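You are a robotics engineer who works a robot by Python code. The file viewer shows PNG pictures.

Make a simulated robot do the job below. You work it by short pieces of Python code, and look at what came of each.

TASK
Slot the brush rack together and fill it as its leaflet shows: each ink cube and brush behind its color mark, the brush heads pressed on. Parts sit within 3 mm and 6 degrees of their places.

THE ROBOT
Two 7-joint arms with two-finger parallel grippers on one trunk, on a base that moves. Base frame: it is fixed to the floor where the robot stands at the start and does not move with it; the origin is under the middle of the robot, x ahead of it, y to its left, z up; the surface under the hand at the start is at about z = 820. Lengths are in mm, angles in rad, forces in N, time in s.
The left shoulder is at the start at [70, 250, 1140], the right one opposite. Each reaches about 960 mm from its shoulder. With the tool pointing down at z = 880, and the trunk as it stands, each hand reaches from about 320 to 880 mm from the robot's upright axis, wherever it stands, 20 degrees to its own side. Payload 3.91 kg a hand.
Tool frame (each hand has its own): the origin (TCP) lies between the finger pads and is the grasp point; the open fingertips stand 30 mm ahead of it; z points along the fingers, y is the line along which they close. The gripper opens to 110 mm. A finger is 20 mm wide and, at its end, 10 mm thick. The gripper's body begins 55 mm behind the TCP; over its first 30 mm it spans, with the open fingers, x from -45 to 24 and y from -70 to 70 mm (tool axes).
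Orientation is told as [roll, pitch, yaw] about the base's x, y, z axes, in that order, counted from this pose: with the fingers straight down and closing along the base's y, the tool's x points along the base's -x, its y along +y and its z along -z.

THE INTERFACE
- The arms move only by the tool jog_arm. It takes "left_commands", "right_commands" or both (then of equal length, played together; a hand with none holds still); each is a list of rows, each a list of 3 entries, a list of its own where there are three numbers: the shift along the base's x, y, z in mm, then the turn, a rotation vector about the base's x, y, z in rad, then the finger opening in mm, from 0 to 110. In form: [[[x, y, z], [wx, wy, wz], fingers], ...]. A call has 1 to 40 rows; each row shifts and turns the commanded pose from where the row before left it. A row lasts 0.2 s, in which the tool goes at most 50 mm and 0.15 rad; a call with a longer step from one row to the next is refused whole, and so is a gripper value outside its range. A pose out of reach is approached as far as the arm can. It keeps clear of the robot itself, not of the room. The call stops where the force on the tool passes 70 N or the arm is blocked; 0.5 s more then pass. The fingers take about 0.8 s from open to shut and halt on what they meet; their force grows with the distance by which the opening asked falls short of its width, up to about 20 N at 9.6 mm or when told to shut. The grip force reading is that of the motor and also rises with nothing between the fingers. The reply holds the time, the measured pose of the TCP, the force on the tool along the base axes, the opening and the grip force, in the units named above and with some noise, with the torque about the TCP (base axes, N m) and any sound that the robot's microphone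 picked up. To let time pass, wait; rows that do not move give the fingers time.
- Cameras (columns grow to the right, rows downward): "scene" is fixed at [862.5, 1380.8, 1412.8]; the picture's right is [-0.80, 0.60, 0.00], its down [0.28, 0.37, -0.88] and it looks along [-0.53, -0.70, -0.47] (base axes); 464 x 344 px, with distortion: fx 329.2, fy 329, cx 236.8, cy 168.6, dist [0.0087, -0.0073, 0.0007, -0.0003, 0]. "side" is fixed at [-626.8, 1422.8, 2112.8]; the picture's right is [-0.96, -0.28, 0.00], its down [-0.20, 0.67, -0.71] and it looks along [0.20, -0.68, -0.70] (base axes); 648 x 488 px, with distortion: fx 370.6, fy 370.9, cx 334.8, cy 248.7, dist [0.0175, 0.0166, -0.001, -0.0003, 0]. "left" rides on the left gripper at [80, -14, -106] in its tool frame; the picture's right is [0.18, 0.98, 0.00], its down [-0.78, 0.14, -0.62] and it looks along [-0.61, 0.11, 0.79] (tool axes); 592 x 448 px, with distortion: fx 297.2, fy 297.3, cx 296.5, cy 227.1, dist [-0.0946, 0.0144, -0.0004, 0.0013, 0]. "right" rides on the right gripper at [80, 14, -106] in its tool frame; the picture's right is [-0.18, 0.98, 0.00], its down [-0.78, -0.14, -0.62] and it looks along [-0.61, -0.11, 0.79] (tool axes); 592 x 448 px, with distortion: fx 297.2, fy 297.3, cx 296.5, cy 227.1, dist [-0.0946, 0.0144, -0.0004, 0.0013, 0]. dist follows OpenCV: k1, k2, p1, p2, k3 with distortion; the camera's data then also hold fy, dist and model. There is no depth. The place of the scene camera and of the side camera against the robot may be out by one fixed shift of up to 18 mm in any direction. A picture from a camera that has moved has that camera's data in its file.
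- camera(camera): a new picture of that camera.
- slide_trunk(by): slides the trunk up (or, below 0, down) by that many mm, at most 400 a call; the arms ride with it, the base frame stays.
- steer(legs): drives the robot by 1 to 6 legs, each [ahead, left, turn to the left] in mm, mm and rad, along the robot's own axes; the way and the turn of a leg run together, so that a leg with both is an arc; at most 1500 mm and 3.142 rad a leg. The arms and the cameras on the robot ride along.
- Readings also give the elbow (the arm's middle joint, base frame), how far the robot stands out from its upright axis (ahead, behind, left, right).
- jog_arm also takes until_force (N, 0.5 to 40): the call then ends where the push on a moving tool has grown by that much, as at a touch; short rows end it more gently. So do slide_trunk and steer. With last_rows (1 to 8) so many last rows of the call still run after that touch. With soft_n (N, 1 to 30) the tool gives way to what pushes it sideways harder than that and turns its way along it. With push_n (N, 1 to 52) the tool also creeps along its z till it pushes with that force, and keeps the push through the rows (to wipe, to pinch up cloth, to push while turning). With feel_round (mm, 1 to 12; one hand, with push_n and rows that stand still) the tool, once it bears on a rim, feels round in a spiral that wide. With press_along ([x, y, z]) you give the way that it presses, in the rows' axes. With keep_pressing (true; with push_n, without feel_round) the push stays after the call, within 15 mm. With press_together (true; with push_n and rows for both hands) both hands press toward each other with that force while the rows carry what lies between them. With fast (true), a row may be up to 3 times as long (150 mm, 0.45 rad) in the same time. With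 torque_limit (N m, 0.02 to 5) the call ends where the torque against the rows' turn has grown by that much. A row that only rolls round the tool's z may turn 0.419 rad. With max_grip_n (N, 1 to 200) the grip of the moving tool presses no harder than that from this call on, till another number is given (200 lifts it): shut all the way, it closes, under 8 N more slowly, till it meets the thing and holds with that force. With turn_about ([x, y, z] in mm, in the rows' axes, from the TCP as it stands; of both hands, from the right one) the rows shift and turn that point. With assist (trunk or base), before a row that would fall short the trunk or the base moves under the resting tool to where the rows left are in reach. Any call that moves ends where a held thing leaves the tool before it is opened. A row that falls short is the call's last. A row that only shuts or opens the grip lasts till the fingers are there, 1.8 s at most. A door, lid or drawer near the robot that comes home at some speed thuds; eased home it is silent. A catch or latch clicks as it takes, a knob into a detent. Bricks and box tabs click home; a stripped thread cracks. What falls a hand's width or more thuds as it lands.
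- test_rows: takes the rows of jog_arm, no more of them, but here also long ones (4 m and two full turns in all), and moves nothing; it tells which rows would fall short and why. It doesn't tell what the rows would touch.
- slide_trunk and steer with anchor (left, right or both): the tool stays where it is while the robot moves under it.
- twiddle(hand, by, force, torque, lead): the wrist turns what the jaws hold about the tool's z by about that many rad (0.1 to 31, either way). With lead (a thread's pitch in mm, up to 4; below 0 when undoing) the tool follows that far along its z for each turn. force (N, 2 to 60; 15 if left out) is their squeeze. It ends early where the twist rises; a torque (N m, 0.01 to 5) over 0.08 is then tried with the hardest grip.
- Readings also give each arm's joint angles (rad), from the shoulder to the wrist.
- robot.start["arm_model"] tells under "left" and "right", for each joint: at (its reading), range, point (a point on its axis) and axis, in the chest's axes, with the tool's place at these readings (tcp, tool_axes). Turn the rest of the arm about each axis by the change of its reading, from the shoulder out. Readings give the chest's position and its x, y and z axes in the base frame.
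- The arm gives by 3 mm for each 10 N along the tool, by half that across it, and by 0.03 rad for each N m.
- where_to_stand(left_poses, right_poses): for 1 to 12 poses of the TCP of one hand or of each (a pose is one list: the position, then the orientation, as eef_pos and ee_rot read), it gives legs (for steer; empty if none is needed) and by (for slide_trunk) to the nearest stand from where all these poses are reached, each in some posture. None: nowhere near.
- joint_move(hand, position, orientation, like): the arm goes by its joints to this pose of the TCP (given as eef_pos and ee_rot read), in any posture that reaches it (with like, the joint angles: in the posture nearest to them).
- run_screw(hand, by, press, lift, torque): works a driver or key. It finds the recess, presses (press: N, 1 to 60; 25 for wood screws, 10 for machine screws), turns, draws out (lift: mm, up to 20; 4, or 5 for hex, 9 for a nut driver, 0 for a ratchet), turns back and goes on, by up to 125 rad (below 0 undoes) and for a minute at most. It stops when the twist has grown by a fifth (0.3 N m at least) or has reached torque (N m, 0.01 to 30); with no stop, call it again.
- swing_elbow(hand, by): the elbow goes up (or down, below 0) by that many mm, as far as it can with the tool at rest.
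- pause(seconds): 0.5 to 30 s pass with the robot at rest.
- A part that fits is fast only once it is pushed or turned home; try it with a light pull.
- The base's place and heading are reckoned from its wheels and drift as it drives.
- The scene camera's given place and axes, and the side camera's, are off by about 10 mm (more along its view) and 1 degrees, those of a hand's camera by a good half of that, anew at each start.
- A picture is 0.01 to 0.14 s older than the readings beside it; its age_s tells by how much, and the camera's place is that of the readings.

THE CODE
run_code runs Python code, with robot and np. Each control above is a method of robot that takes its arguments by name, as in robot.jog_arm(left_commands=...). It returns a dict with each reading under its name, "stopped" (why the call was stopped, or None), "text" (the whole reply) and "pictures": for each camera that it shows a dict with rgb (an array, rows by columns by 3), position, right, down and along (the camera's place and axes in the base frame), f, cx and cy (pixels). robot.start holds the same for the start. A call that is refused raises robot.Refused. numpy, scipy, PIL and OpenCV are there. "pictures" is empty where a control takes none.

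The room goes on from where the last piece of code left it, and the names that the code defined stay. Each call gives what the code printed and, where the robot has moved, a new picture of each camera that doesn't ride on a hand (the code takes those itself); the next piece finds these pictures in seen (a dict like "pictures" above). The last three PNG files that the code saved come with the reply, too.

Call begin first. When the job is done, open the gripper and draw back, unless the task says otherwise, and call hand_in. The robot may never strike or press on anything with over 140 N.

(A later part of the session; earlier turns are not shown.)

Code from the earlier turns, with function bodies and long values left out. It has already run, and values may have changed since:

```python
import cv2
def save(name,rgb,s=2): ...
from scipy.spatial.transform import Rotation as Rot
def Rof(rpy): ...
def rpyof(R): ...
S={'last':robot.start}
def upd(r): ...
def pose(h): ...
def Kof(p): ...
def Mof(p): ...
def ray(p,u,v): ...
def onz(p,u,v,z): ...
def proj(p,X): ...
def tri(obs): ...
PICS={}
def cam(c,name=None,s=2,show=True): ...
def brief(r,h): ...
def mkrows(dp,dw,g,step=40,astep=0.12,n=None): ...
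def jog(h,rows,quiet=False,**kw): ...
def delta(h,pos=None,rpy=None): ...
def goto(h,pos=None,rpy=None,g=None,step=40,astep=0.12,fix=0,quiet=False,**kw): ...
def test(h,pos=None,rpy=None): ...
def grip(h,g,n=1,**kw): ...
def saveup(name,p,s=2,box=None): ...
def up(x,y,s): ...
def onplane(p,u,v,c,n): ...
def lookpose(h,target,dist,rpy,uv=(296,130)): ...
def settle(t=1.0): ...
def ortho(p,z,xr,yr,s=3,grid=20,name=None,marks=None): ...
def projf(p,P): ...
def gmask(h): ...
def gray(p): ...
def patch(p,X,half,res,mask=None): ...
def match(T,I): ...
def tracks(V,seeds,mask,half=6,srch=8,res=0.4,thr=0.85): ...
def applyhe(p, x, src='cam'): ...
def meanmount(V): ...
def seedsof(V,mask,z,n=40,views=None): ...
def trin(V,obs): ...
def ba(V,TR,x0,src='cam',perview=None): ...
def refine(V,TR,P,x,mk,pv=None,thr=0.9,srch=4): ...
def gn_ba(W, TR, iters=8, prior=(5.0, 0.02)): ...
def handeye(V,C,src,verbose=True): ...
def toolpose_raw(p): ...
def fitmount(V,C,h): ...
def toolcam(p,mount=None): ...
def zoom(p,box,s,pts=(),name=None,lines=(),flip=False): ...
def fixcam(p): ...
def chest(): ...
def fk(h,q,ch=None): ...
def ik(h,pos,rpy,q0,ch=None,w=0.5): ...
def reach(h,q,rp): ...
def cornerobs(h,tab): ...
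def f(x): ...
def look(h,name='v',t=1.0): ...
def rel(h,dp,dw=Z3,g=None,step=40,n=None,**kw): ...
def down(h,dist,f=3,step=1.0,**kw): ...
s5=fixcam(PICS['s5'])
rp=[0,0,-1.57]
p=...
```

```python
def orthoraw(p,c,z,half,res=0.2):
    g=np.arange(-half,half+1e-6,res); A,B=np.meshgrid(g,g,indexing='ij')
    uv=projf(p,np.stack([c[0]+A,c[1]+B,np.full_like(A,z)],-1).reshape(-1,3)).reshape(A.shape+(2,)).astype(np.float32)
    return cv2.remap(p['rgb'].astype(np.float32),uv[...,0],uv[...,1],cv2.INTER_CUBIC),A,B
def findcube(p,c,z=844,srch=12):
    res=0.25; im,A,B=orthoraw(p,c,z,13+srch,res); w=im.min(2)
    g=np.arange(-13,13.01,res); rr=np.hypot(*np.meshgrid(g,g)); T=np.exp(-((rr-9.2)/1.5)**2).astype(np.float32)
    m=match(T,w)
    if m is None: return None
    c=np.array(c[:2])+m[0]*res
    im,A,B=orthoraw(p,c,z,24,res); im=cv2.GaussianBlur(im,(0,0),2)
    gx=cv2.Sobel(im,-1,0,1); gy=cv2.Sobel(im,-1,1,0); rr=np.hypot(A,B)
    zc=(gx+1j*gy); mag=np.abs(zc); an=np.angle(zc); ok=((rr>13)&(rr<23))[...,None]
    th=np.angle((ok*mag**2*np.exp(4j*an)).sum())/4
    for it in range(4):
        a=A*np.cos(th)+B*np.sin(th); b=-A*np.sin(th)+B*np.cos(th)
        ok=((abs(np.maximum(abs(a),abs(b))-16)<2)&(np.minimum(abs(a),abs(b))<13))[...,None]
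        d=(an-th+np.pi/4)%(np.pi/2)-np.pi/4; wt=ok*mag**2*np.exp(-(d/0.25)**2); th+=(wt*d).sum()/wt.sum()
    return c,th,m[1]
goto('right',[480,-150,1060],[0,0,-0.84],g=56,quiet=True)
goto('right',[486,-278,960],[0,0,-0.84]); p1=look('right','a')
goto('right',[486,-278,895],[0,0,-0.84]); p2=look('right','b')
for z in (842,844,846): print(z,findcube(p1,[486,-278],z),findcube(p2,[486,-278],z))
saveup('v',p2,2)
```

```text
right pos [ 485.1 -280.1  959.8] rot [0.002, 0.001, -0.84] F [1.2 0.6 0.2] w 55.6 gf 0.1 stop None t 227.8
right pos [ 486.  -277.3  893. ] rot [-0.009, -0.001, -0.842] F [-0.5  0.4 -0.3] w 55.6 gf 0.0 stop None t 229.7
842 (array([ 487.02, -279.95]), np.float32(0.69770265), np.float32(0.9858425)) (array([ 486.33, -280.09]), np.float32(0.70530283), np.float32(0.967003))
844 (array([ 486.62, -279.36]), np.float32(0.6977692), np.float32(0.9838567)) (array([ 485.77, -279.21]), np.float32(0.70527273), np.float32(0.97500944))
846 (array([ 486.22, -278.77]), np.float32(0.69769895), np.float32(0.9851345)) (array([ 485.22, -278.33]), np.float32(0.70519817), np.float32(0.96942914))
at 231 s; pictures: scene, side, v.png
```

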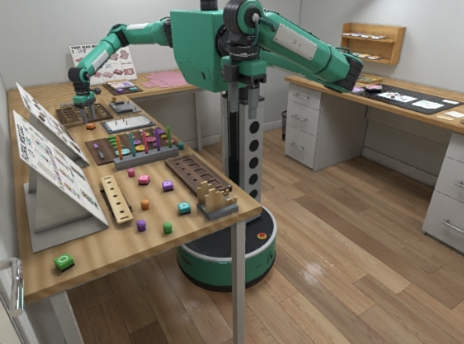

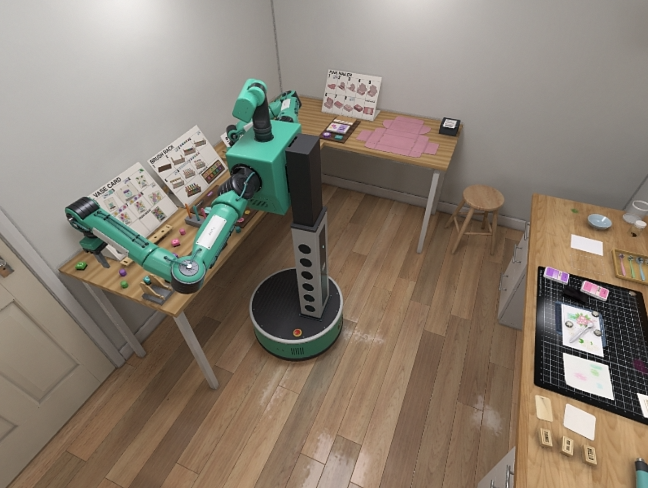

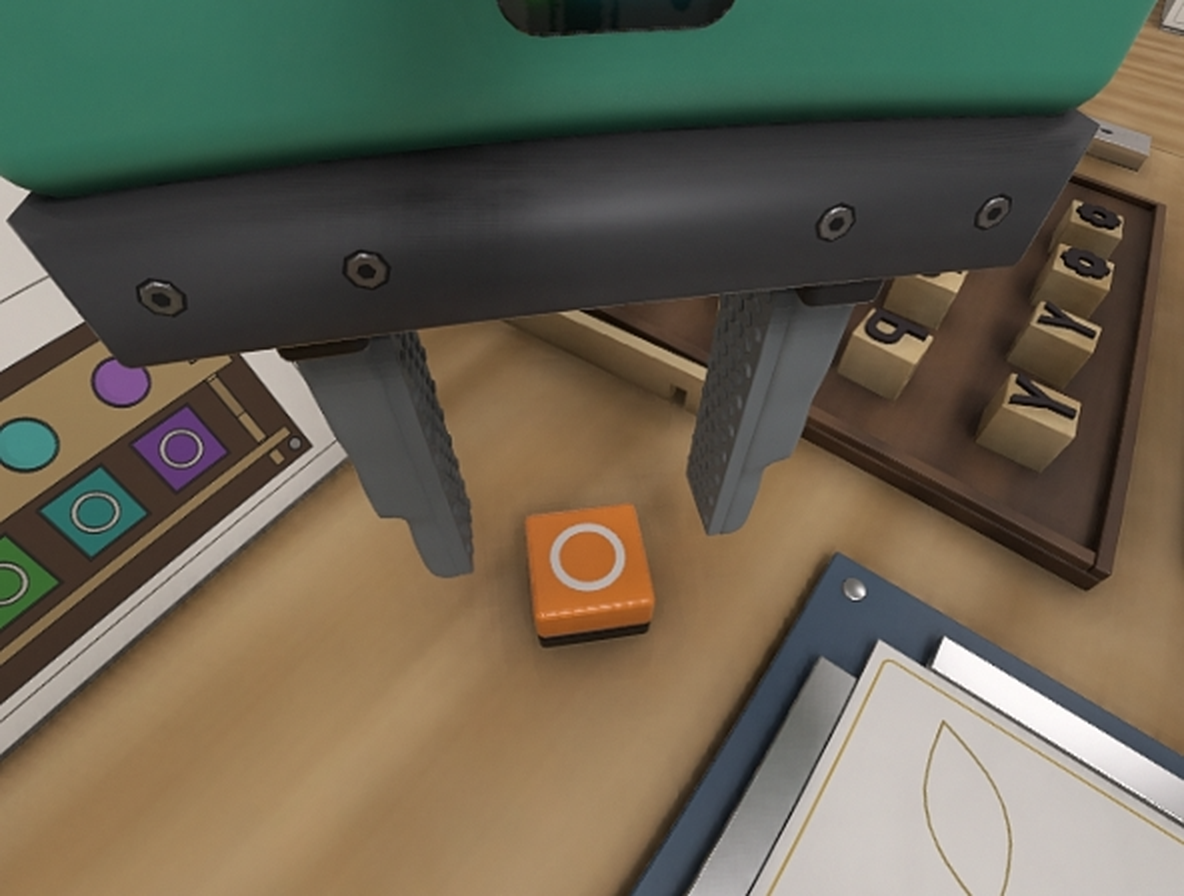

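```python
goto('right',[485.8,-279.2,858],[0,0,-0.868],step=12,fix=1)
grip('right',0,max_grip_n=10); grip('right',0,2)
rel('right',[0,0,40],step=15); p=look('right','held_o'); saveup('v',p,2)
goto('right',[470,-250,1060],[0,0,-1.2],quiet=True)
rp=[0,0,-1.68]
goto('right',[450,335,1060],rp,quiet=True)
if reach('right',[450,335,858],rp):
    goto('right',[450,335,930],rp,quiet=True); goto('right',[450,335,868],rp,step=15)
    r=down('right',20,3)
    if r['stopped']:
        grip('right',50,2); rel('right',[0,0,100],step=25); p=look('right'); saveup('v2',p,2)
        goto('right',[450,330,1070],rp,quiet=True)
```

```text
right pos [ 486.  -278.9  858.5] rot [-0.005, -0.004, -0.867] F [-0.3 -0.2  0.5] w 55.6 gf 0.0 stop None t 233.0
right pos [ 487.4 -279.1  858.8] rot [-0.003, -0.003, -0.868] F [ 1.  -0.1 -0.4] w 32.5 gf 9.9 stop None t 234.6
right pos [ 487.7 -279.4  858.6] rot [-0.001, -0.003, -0.868] F [0.5 0.1 2. ] w 32.5 gf 9.4 stop None t 235.0
right pos [ 484.9 -280.1  897.7] rot [-0.003, -0.003, -0.868] F [ 0.7 -2.1 -0.4] w 32.5 gf 9.9 stop None t 236.1
right pos [451.  333.3 866.9] rot [-0.007, 0.0, -1.678] F [ 0.1 -1.  -0.5] w 32.5 gf 10.2 stop None t 245.2
right pos [449.9 334.1 859.2] rot [-0.007, 0.0, -1.678] F [ 0.9 -0.3 -0.3] w 32.5 gf 9.9 stop stopped in row 13 (right hand): the force on the tool changed by as much as was asked; the commanded pose now lies on the row's line, as far along as the tool got t 248.2
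right pos [448.5 334.7 858.9] rot [-0.009, -0.002, -1.678] F [ 0.5  0.8 -0.5] w 50.5 gf 0.0 stop None t 248.9
right pos [451.1 333.8 959.2] rot [-0.009, 0.0, -1.678] F [0.5 0.2 0.6] w 50.5 gf 0.1 stop None t 250.2
at 253 s; pictures: scene, side, v.png, v2.png
```

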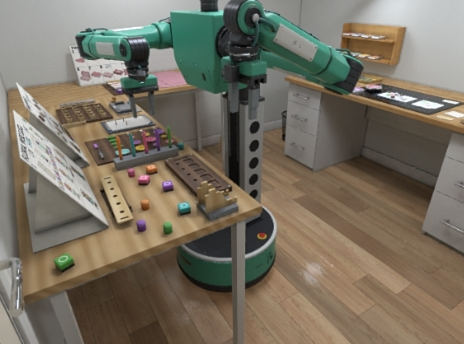

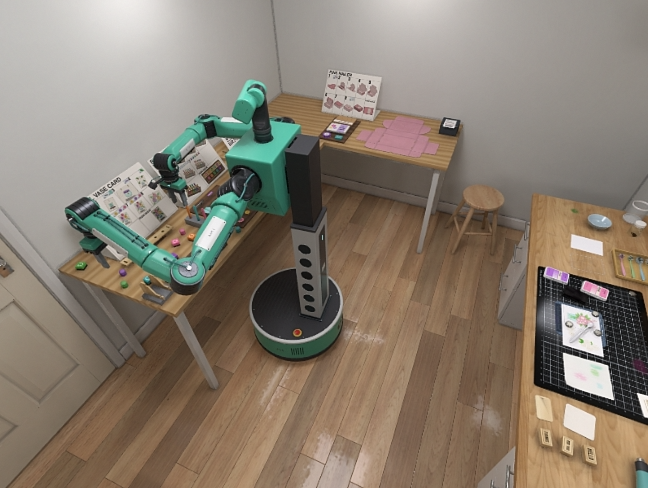

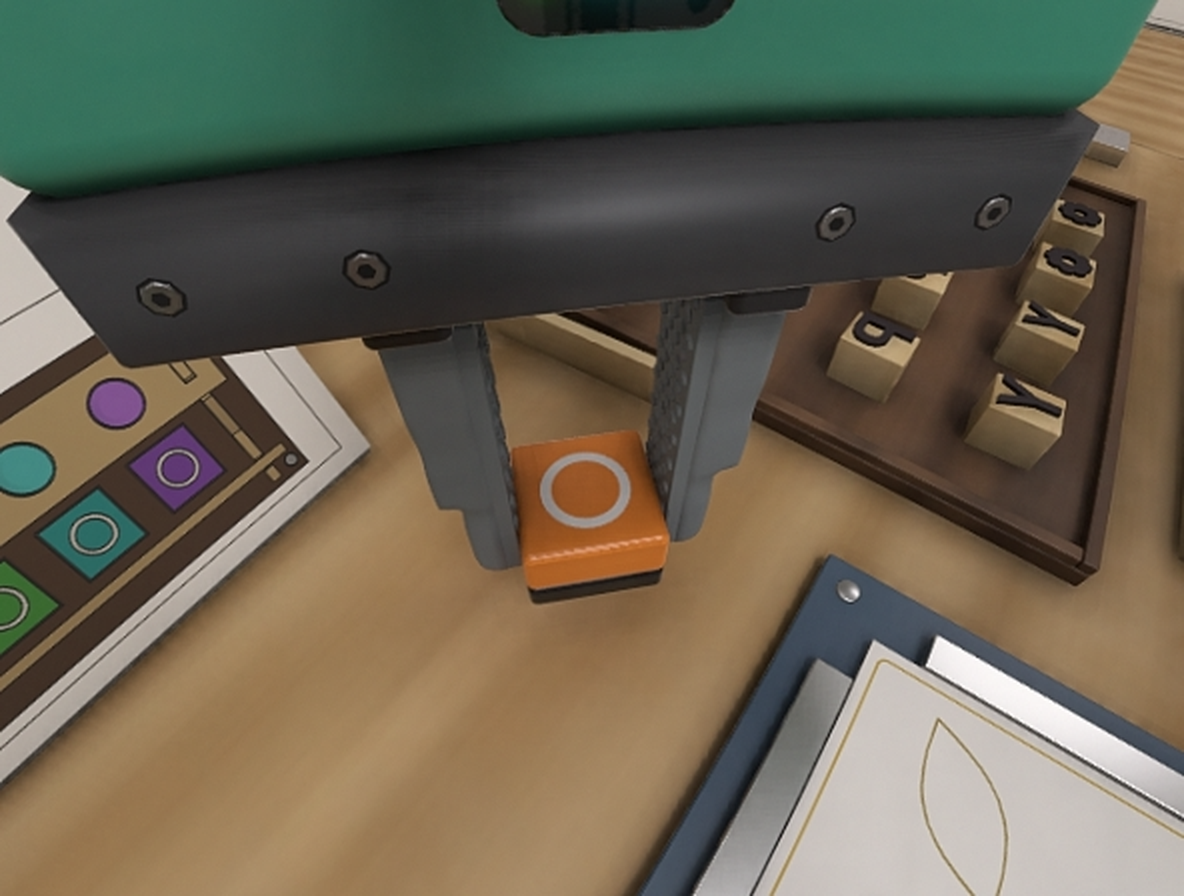

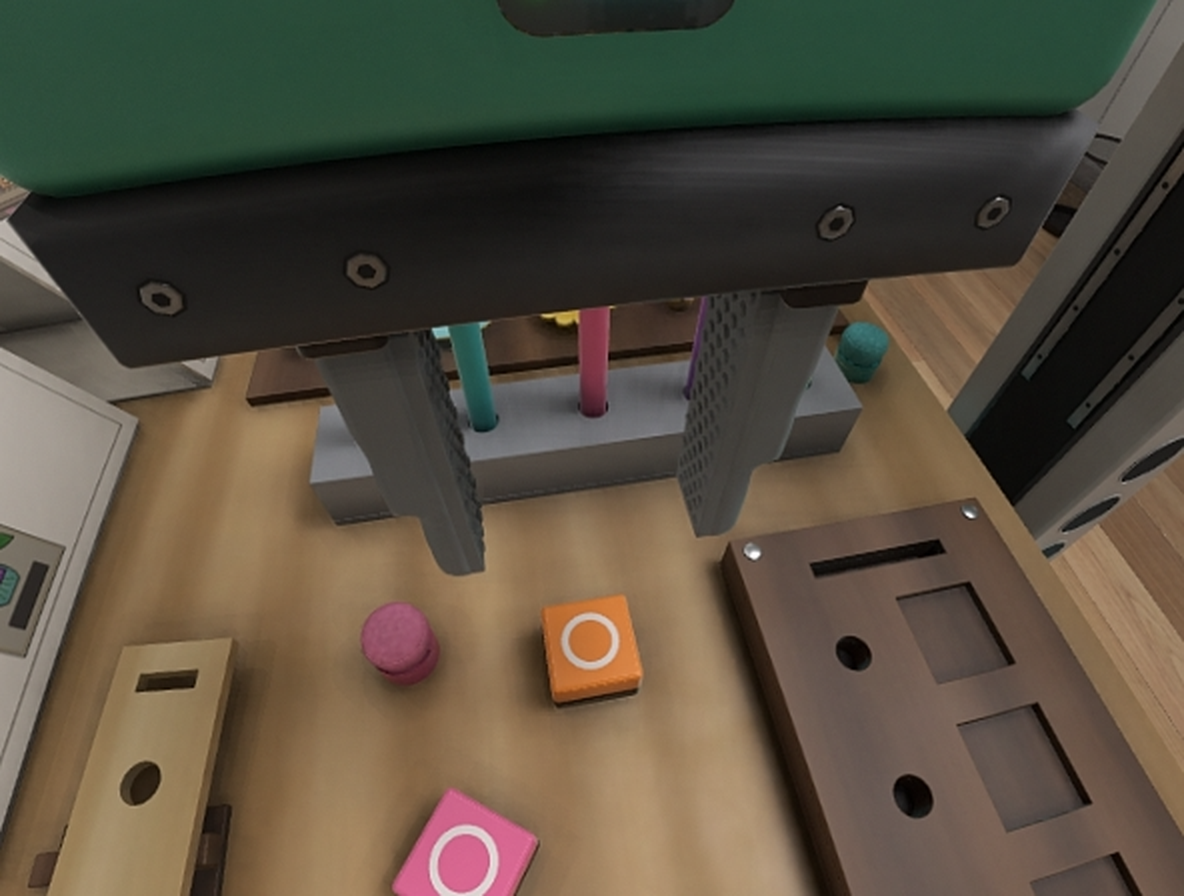

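```python
goto('right',[430,-100,1100],[0,0,-0.8],quiet=True)
r=upd(robot.steer(legs=[[20,230,0]])); print(r['stopped'],r['robot x, y, heading'],r['left_eef_pos'])
if reach('left',[680,700,1080],[0,0,0]):
    goto('left',[680,700,1080],[0,0,0],g=60); p=look('left'); saveup('v',p,2)
    ortho(p,844,(760,920),(540,740),s=4,name='o')
    print(S['last']['left_joint angles'],S['last']['left_elbow'])
```

```text
None [19.6, 402.9, 0.0] [398.3, 1023.1, 1177.7]
left pos [ 679.2  699.2 1082. ] rot [-0.003, 0.0, -0.001] F [0.4 0.5 1.3] w 59.8 gf 0.1 stop None t 261.1
[1.923, 0.749, -2.04, 1.517, 1.843, -1.365, 0.681] [383.5, 913.5, 1340.3]
at 262 s; pictures: scene, side, v.png, o.png
```

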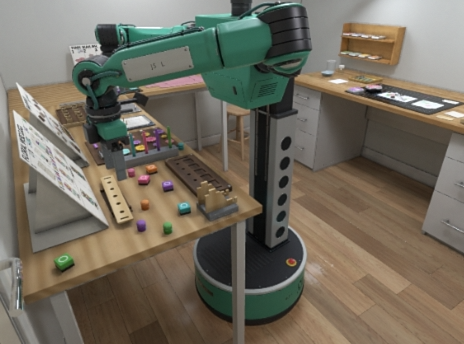

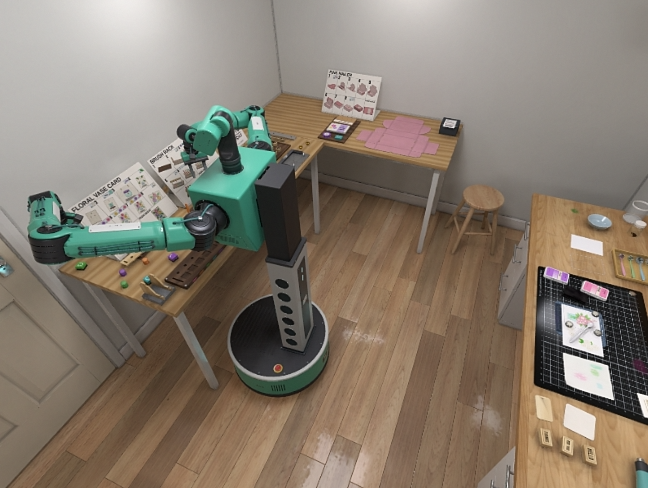

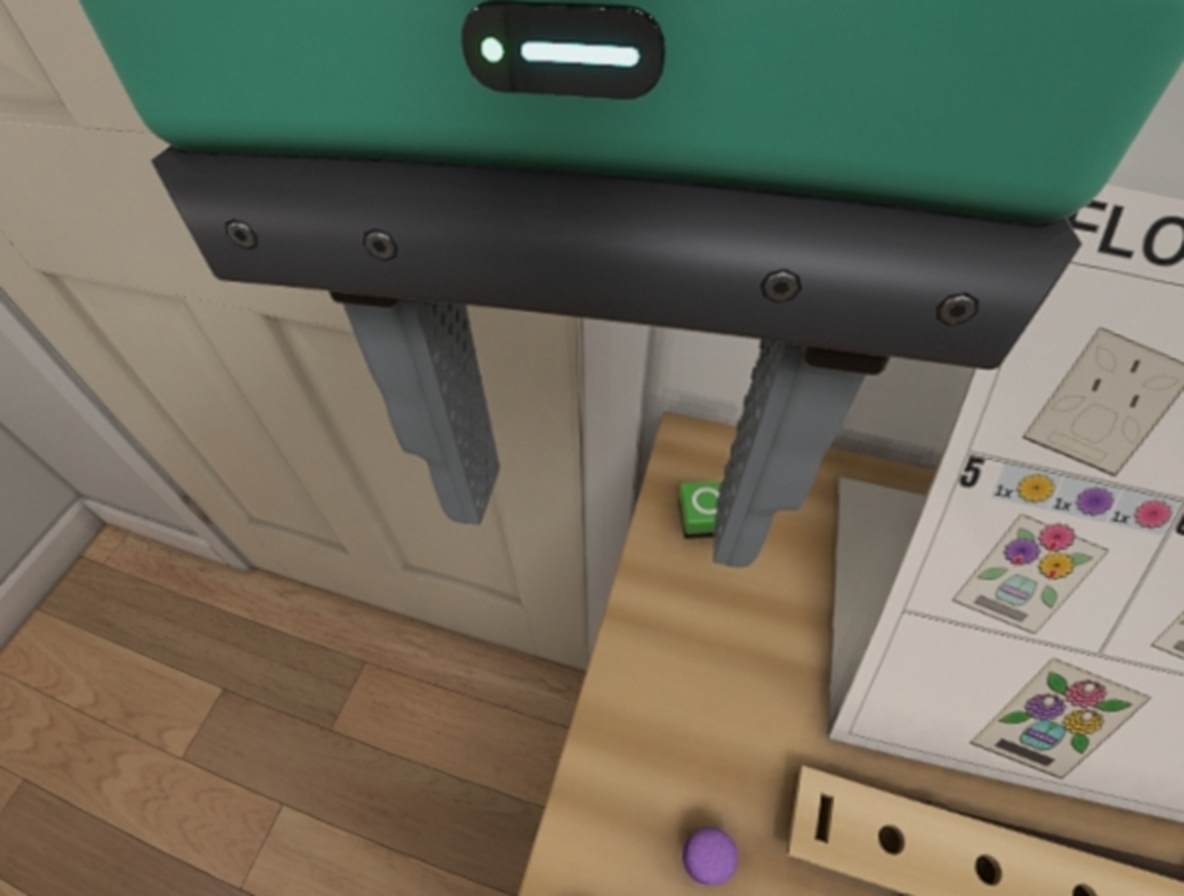

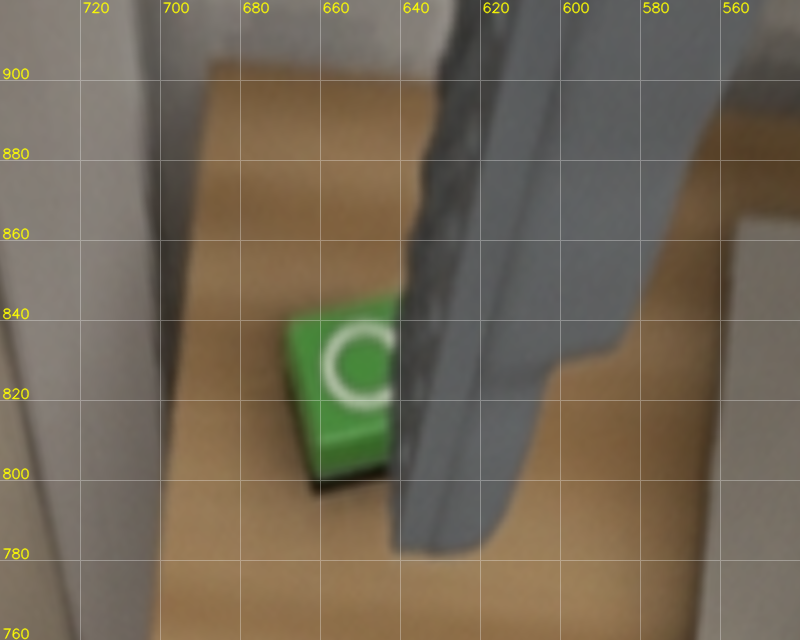

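```python
pA=PICS['v']
goto('right',[430,100,1200],[0,0,-0.8],quiet=True)
rel('left',[0,0,60],quiet=True)
r=upd(robot.slide_trunk(by=-110)); print(r['chest position'],r['right_eef_pos'],r['left_eef_pos'])
rp=[0,0,0.1]
if reach('left',[730,720,990],rp):
    goto('left',[730,720,990],rp); p=look('left'); saveup('v',p,2)
    print(findcube(p,[829,648])); reach('left',[829,648,858],[0,0,0.23])
    print(S['last']['left_joint angles'],S['last']['left_elbow'])
```

```text
[24.3, 405.0, 1139.3] [429.3, 101.3, 1088.9] [679.0, 699.7, 1033.3]
left pos [730.4 720.1 987.1] rot [0.005, -0.001, 0.098] F [ 0.  -0.2 -0.9] w 59.8 gf 0.1 stop None t 268.6
(array([828.28, 649.31]), np.float32(0.25290996), np.float32(0.6921687))
[1.881, 0.675, -2.009, 1.285, 1.868, -1.414, 0.634] [399.1, 888.0, 1230.2]
at 270 s; pictures: scene, side, v.png
```

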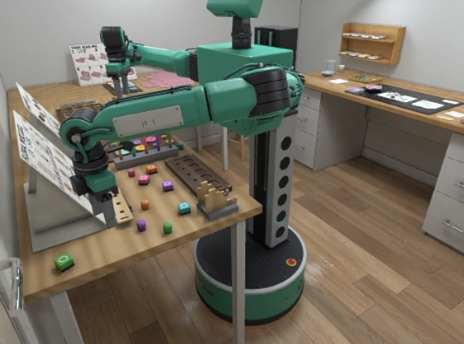

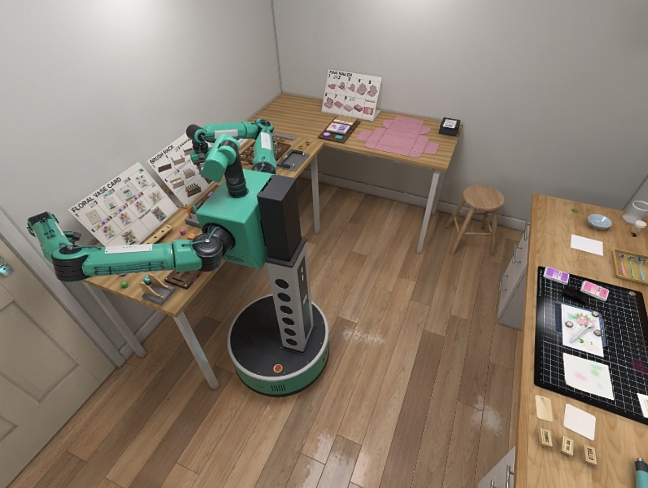

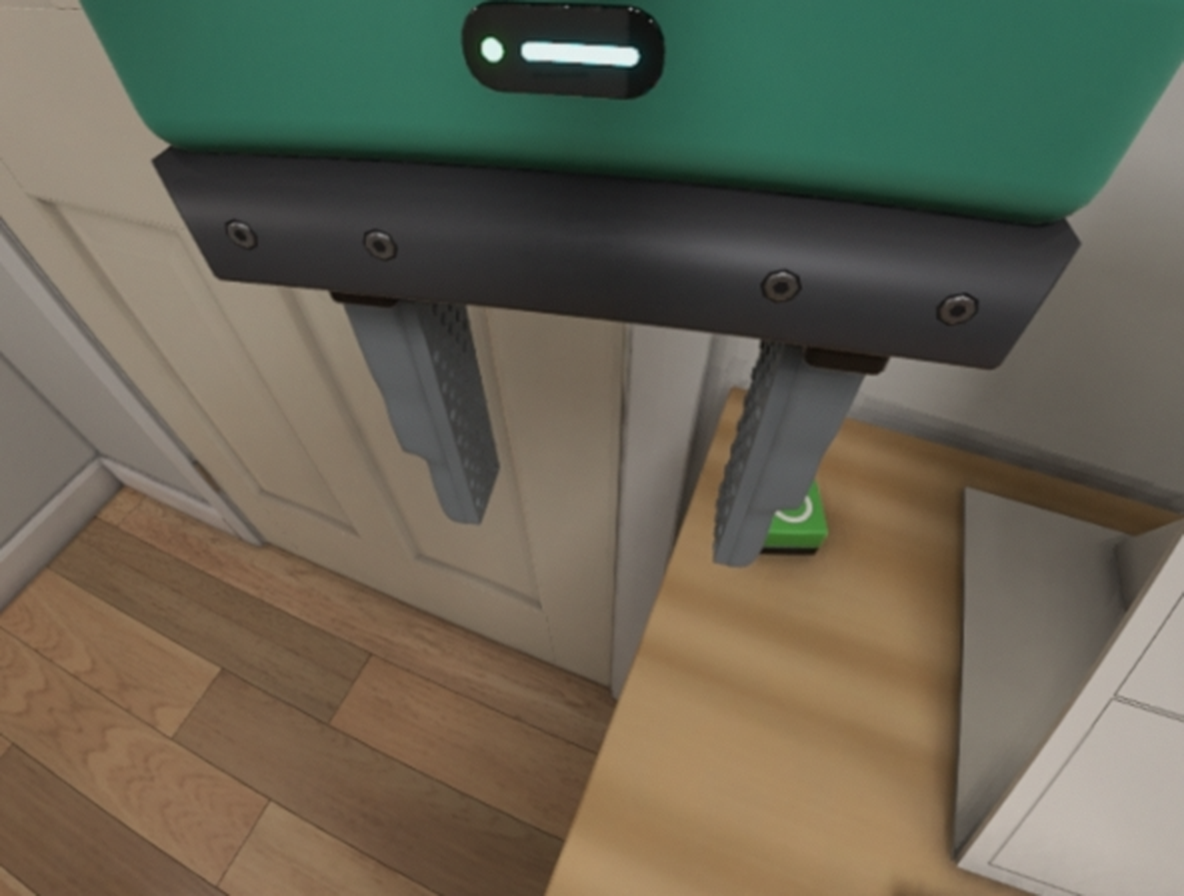

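```python
p=PICS['v']
print(tri([(pA,*up(905,612,2)),(p,*up(1114,699,2))]),tri([(pA,*up(831,737,2)),(p,*up(957,861,2))]),onz(p,*up(735,389,2),820),onz(p,*up(1100,490,2),820))
rp=[0,0,0.25]
goto('left',[770,690,915],rp,step=20,until_force=8); 
goto('left',[815,655,900],rp,step=10,until_force=8); p=look('left'); saveup('v',p,2); print(findcube(p,[829,648]))
```

```text
(array([738.8 , 548.4 , 901.32]), [0.24, 0.24]) (array([694.46, 560.51, 813.9 ]), [0.02, 0.02]) [924.33 686.04 820.  ] [904.36 464.29 820.  ]
left pos [769.4 691.9 914.2] rot [0.001, 0.008, 0.25] F [-1.1  0.6 -0.2] w 59.8 gf 0.0 stop None t 274.1
left pos [815.4 652.8 902.4] rot [0.002, -0.002, 0.251] F [ 0.2  0.4 -0.3] w 59.8 gf 0.1 stop None t 276.9
(array([827.62, 648.89]), np.float32(0.24853839), np.float32(0.9840455))
at 278 s; pictures: scene, side, v.png
```

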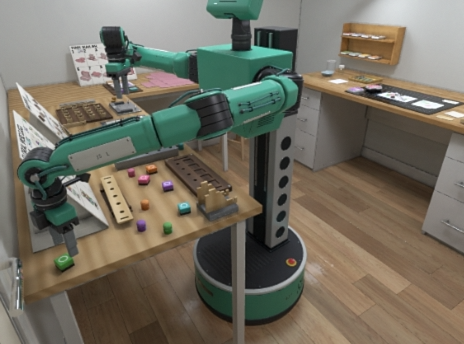

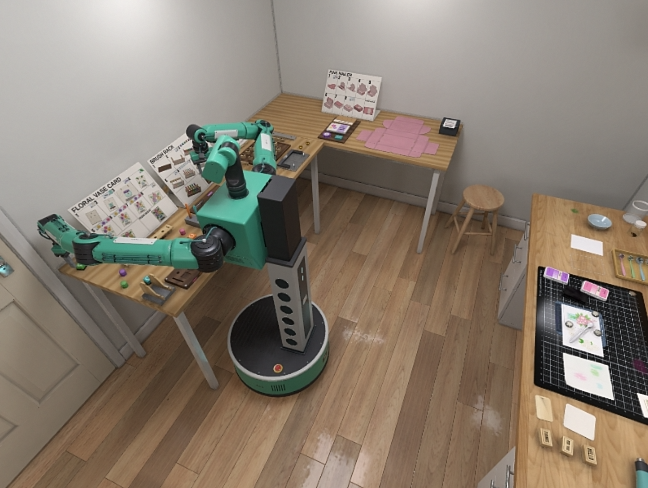

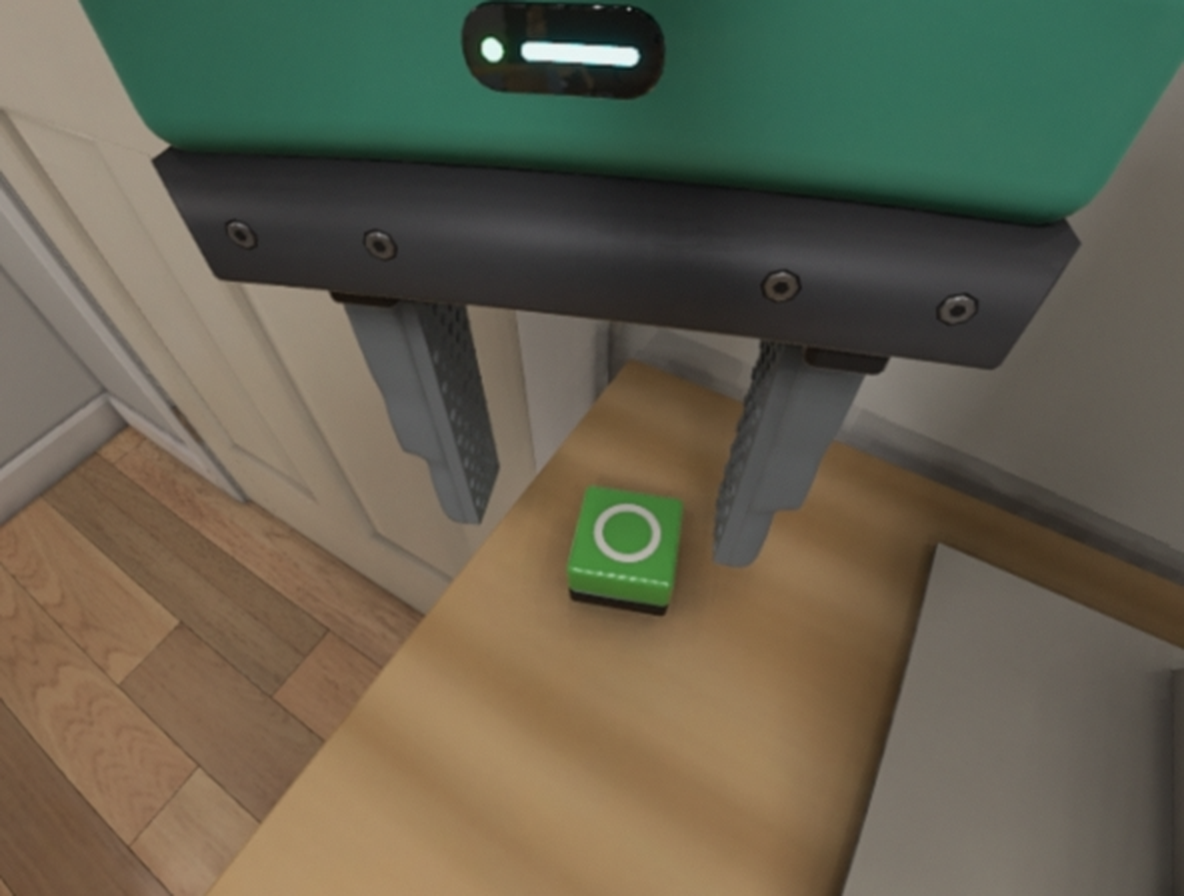

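```python
goto('left',[827.6,649,890],rp,step=10,quiet=True); goto('left',[827.6,649,858],rp,step=8,fix=1)
grip('left',0,max_grip_n=10); grip('left',0,2)
rel('left',[-5,5,45],step=15); p=look('left','held_g'); saveup('v',p,2)
goto('left',[740,700,950],rp,step=25,quiet=True); goto('left',[620,660,1000],[0,0,0],quiet=True)
rp=[0,0,-1.68]
goto('left',[480,548,1000],rp,quiet=True); p=look('left'); saveup('v2',p,2); ortho(p,844,(400,620),(420,700),s=3,name='o'); print(S['last']['left_joint angles'],S['last']['left_elbow'])
```

```text
left pos [827.6 650.5 857.1] rot [0.002, -0.002, 0.251] F [-1.1 -0.2  0.4] w 59.8 gf 0.1 stop None t 280.8
left pos [827.1 649.6 858.3] rot [0.004, 0.0, 0.251] F [-0.1 -0.2  0.4] w 32.3 gf 9.3 stop None t 282.6
left pos [827.  649.6 858.3] rot [0.004, 0.0, 0.251] F [ 0.3 -0.1  0.4] w 32.3 gf 9.5 stop None t 283.1
left pos [822.3 652.6 904.4] rot [0.004, 0.0, 0.251] F [ 0.6 -0.6 -0.1] w 32.3 gf 9.7 stop None t 284.3
[1.962, 0.717, -1.862, 2.143, 1.801, -1.395, -0.318] [378.8, 903.2, 1253.8]
at 293 s; pictures: scene, side, v.png, v2.png, o.png
```

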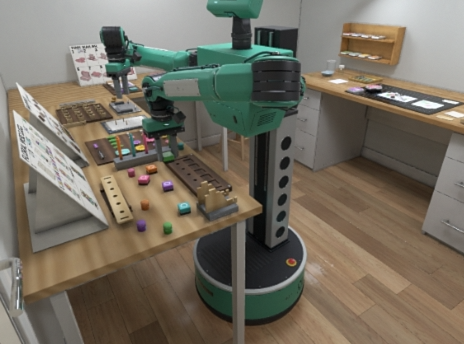

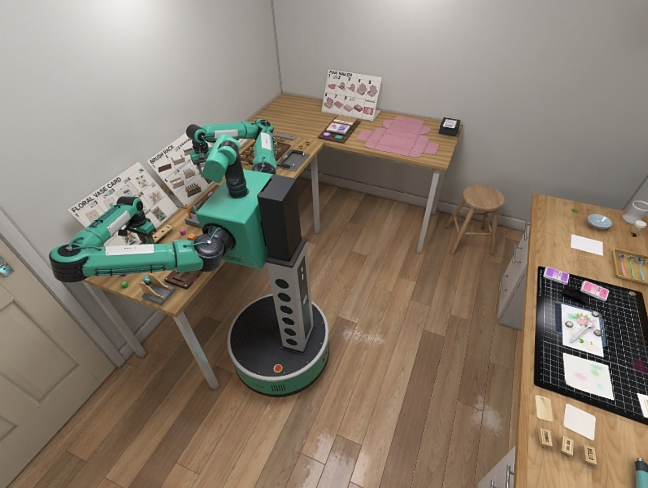

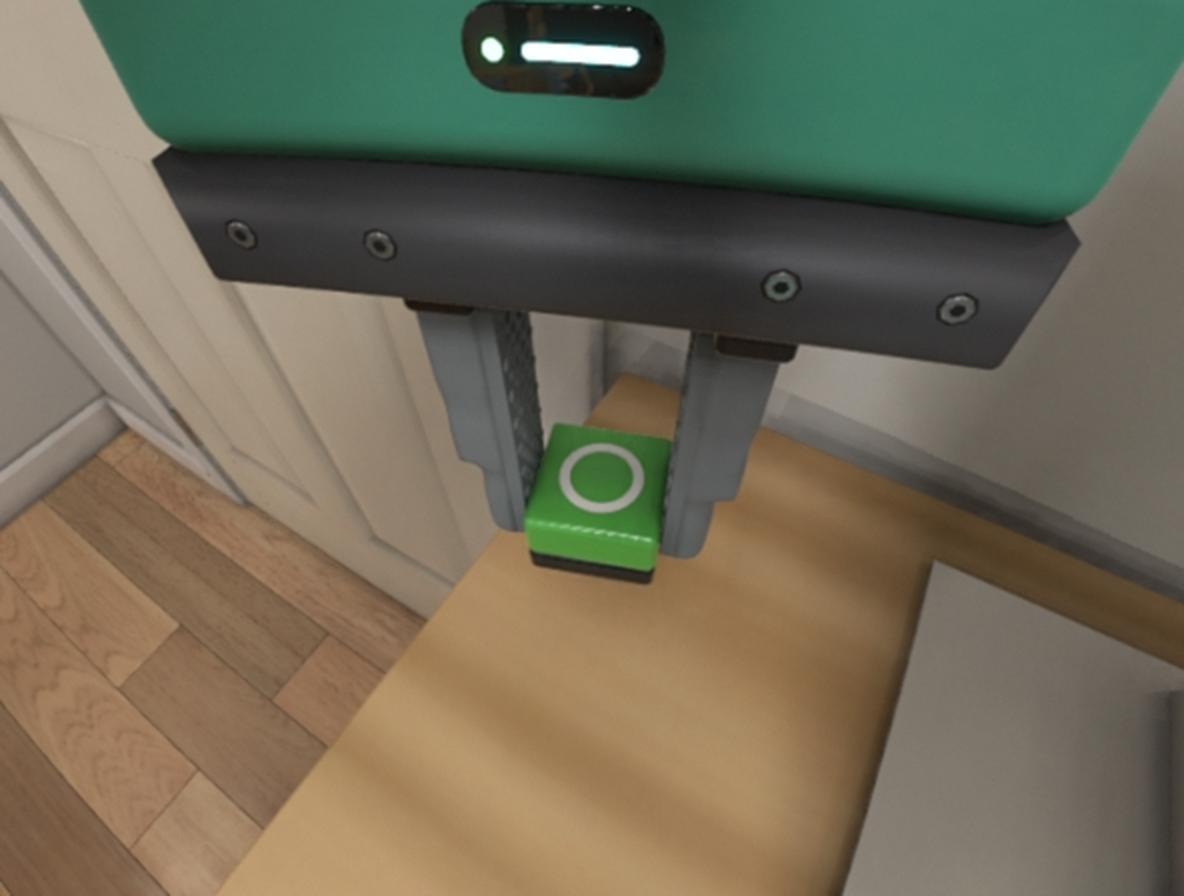

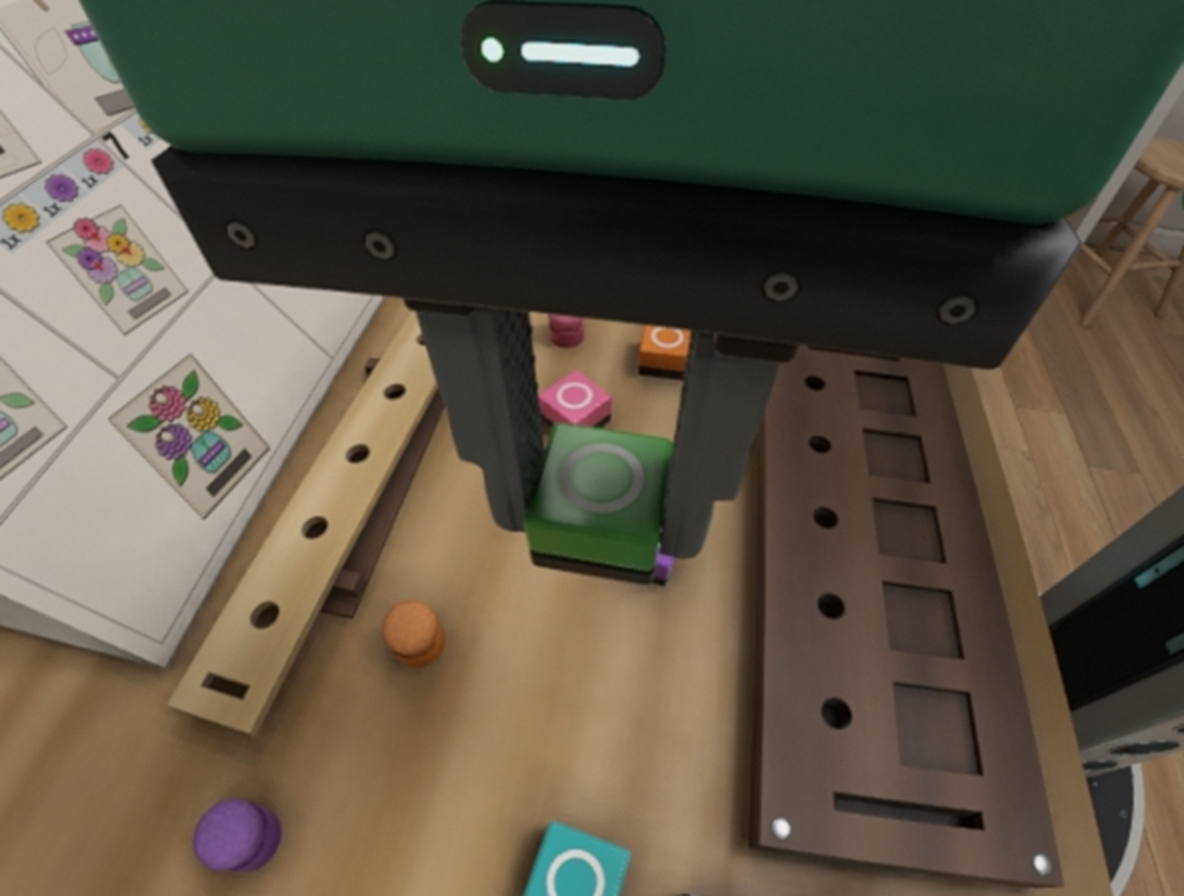

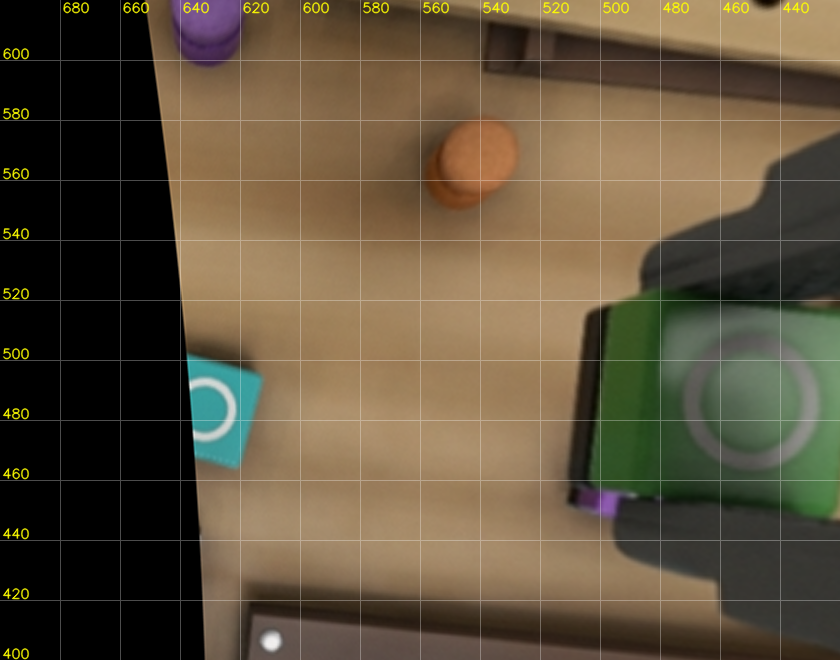

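```python
goto('left',[480,555,920],rp,quiet=True); goto('left',[480,555,868],rp,step=15)
r=down('left',20,3)
if r['stopped']:
    grip('left',52,2); rel('left',[0,0,100],step=25)
    goto('left',[480,560,1050],rp,quiet=True)
    r=upd(robot.slide_trunk(by=110))
    r=upd(robot.steer(legs=[[-120,110,0]])); print(r['stopped'],r['robot x, y, heading'],r['left_eef_pos'],r['right_eef_pos'],r['chest position'])
    goto('left',[380,850,1150],[0,0,-0.8],quiet=True)
    q=lookpose('right',[335,465,840],290,[0,-0.1,-0.11],(296,110)); print(q)
    goto('right',[q[0],q[1],1100],[0,-0.1,-0.11],g=110,quiet=True)
    goto('right',q,[0,-0.1,-0.11]); p=look('right'); saveup('v',p,2.5,(0,0,592,310))
```

```text
left pos [481.4 556.9 867.5] rot [0.002, 0.001, -1.681] F [-0.1  0.  -0.7] w 32.3 gf 9.7 stop None t 295.1
left pos [481.5 557.2 858.6] rot [0.002, 0.001, -1.681] F [ 0.8  0.3 -0.1] w 32.3 gf 9.4 stop stopped in row 12 (left hand): the force on the tool changed by as much as was asked; the commanded pose now lies on the row's line, as far along as the tool got t 297.9
left pos [481.4 557.7 857.6] rot [0.0, 0.001, -1.681] F [-0.5 -0.3 -0.1] w 52.5 gf 0.0 stop None t 298.7
left pos [480.6 556.9 957.8] rot [0.0, 0.001, -1.681] F [ 0.1 -0.1 -0.3] w 52.5 gf 0.0 stop None t 300.1
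None [-100.2, 514.6, -0.002] [363.8, 668.5, 1159.0] [311.1, 211.6, 1197.6] [-94.3, 513.5, 1248.7]
[ 310.66  469.61 1016.32]
right pos [ 309.3  469.4 1015.4] rot [-0.001, -0.097, -0.106] F [ 1.5 -0.1  0.4] w 109.9 gf 0.0 stop None t 311.3
at 312 s; pictures: scene, side, v.png
```

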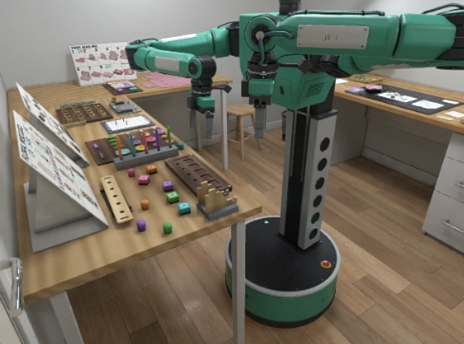

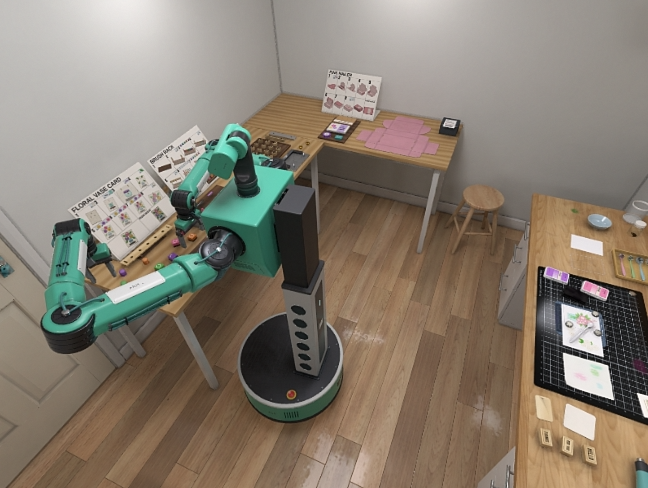

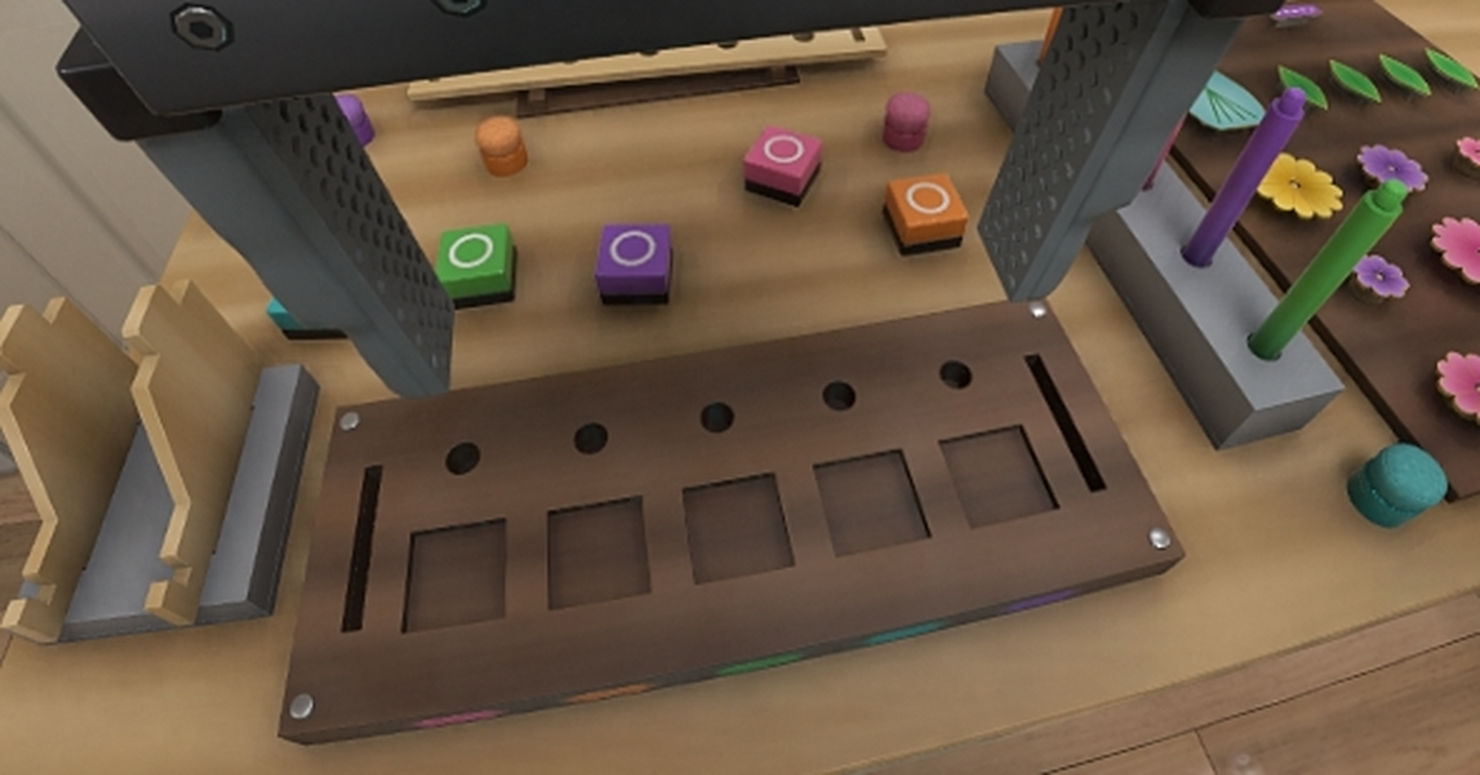

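```python
RV=[PICS['v']]
for t,d,rp in [([335,400,840],250,[0,0.1,-0.11]),([345,560,840],265,[0,0.1,-0.11]),([350,620,850],270,[0,0,0.5]),([345,520,840],265,[0,0.1,-0.9]),([340,520,840],265,[0,0.15,-1.68]),([330,390,840],265,[0,0.15,-1.68]),([335,400,840],265,[0,0.1,0.6])]:
    rp=rpyof(Rot.from_euler('z',rp[2]).as_matrix()@Rof([rp[0],rp[1],0]))
    q=lookpose('right',t,d,rp,(296,100)); q[2]=max(q[2],1000)
    if not reach('right',q,rp): continue
    goto('right',q,rp,quiet=True); RV.append(look('right','rv%d'%len(RV))); print(q)
m=np.vstack([np.hstack([cv2.resize(RV[(i*2+j)%len(RV)]['rgb'][:310][::-1,::-1],None,fx=1.2,fy=1.2) for j in range(2)]) for i in range(4)]); save('m',m,1)
```

```text
[ 360.15  396.08 1000.  ]
[ 367.79  556.96 1000.  ]
[ 355.53  622.67 1010.93]
[ 358.89  501.67 1000.  ]
[ 336.14  489.56 1000.  ]
[ 326.14  359.56 1000.  ]
[ 354.26  412.55 1000.  ]
at 334 s; pictures: scene, side, m.png
```

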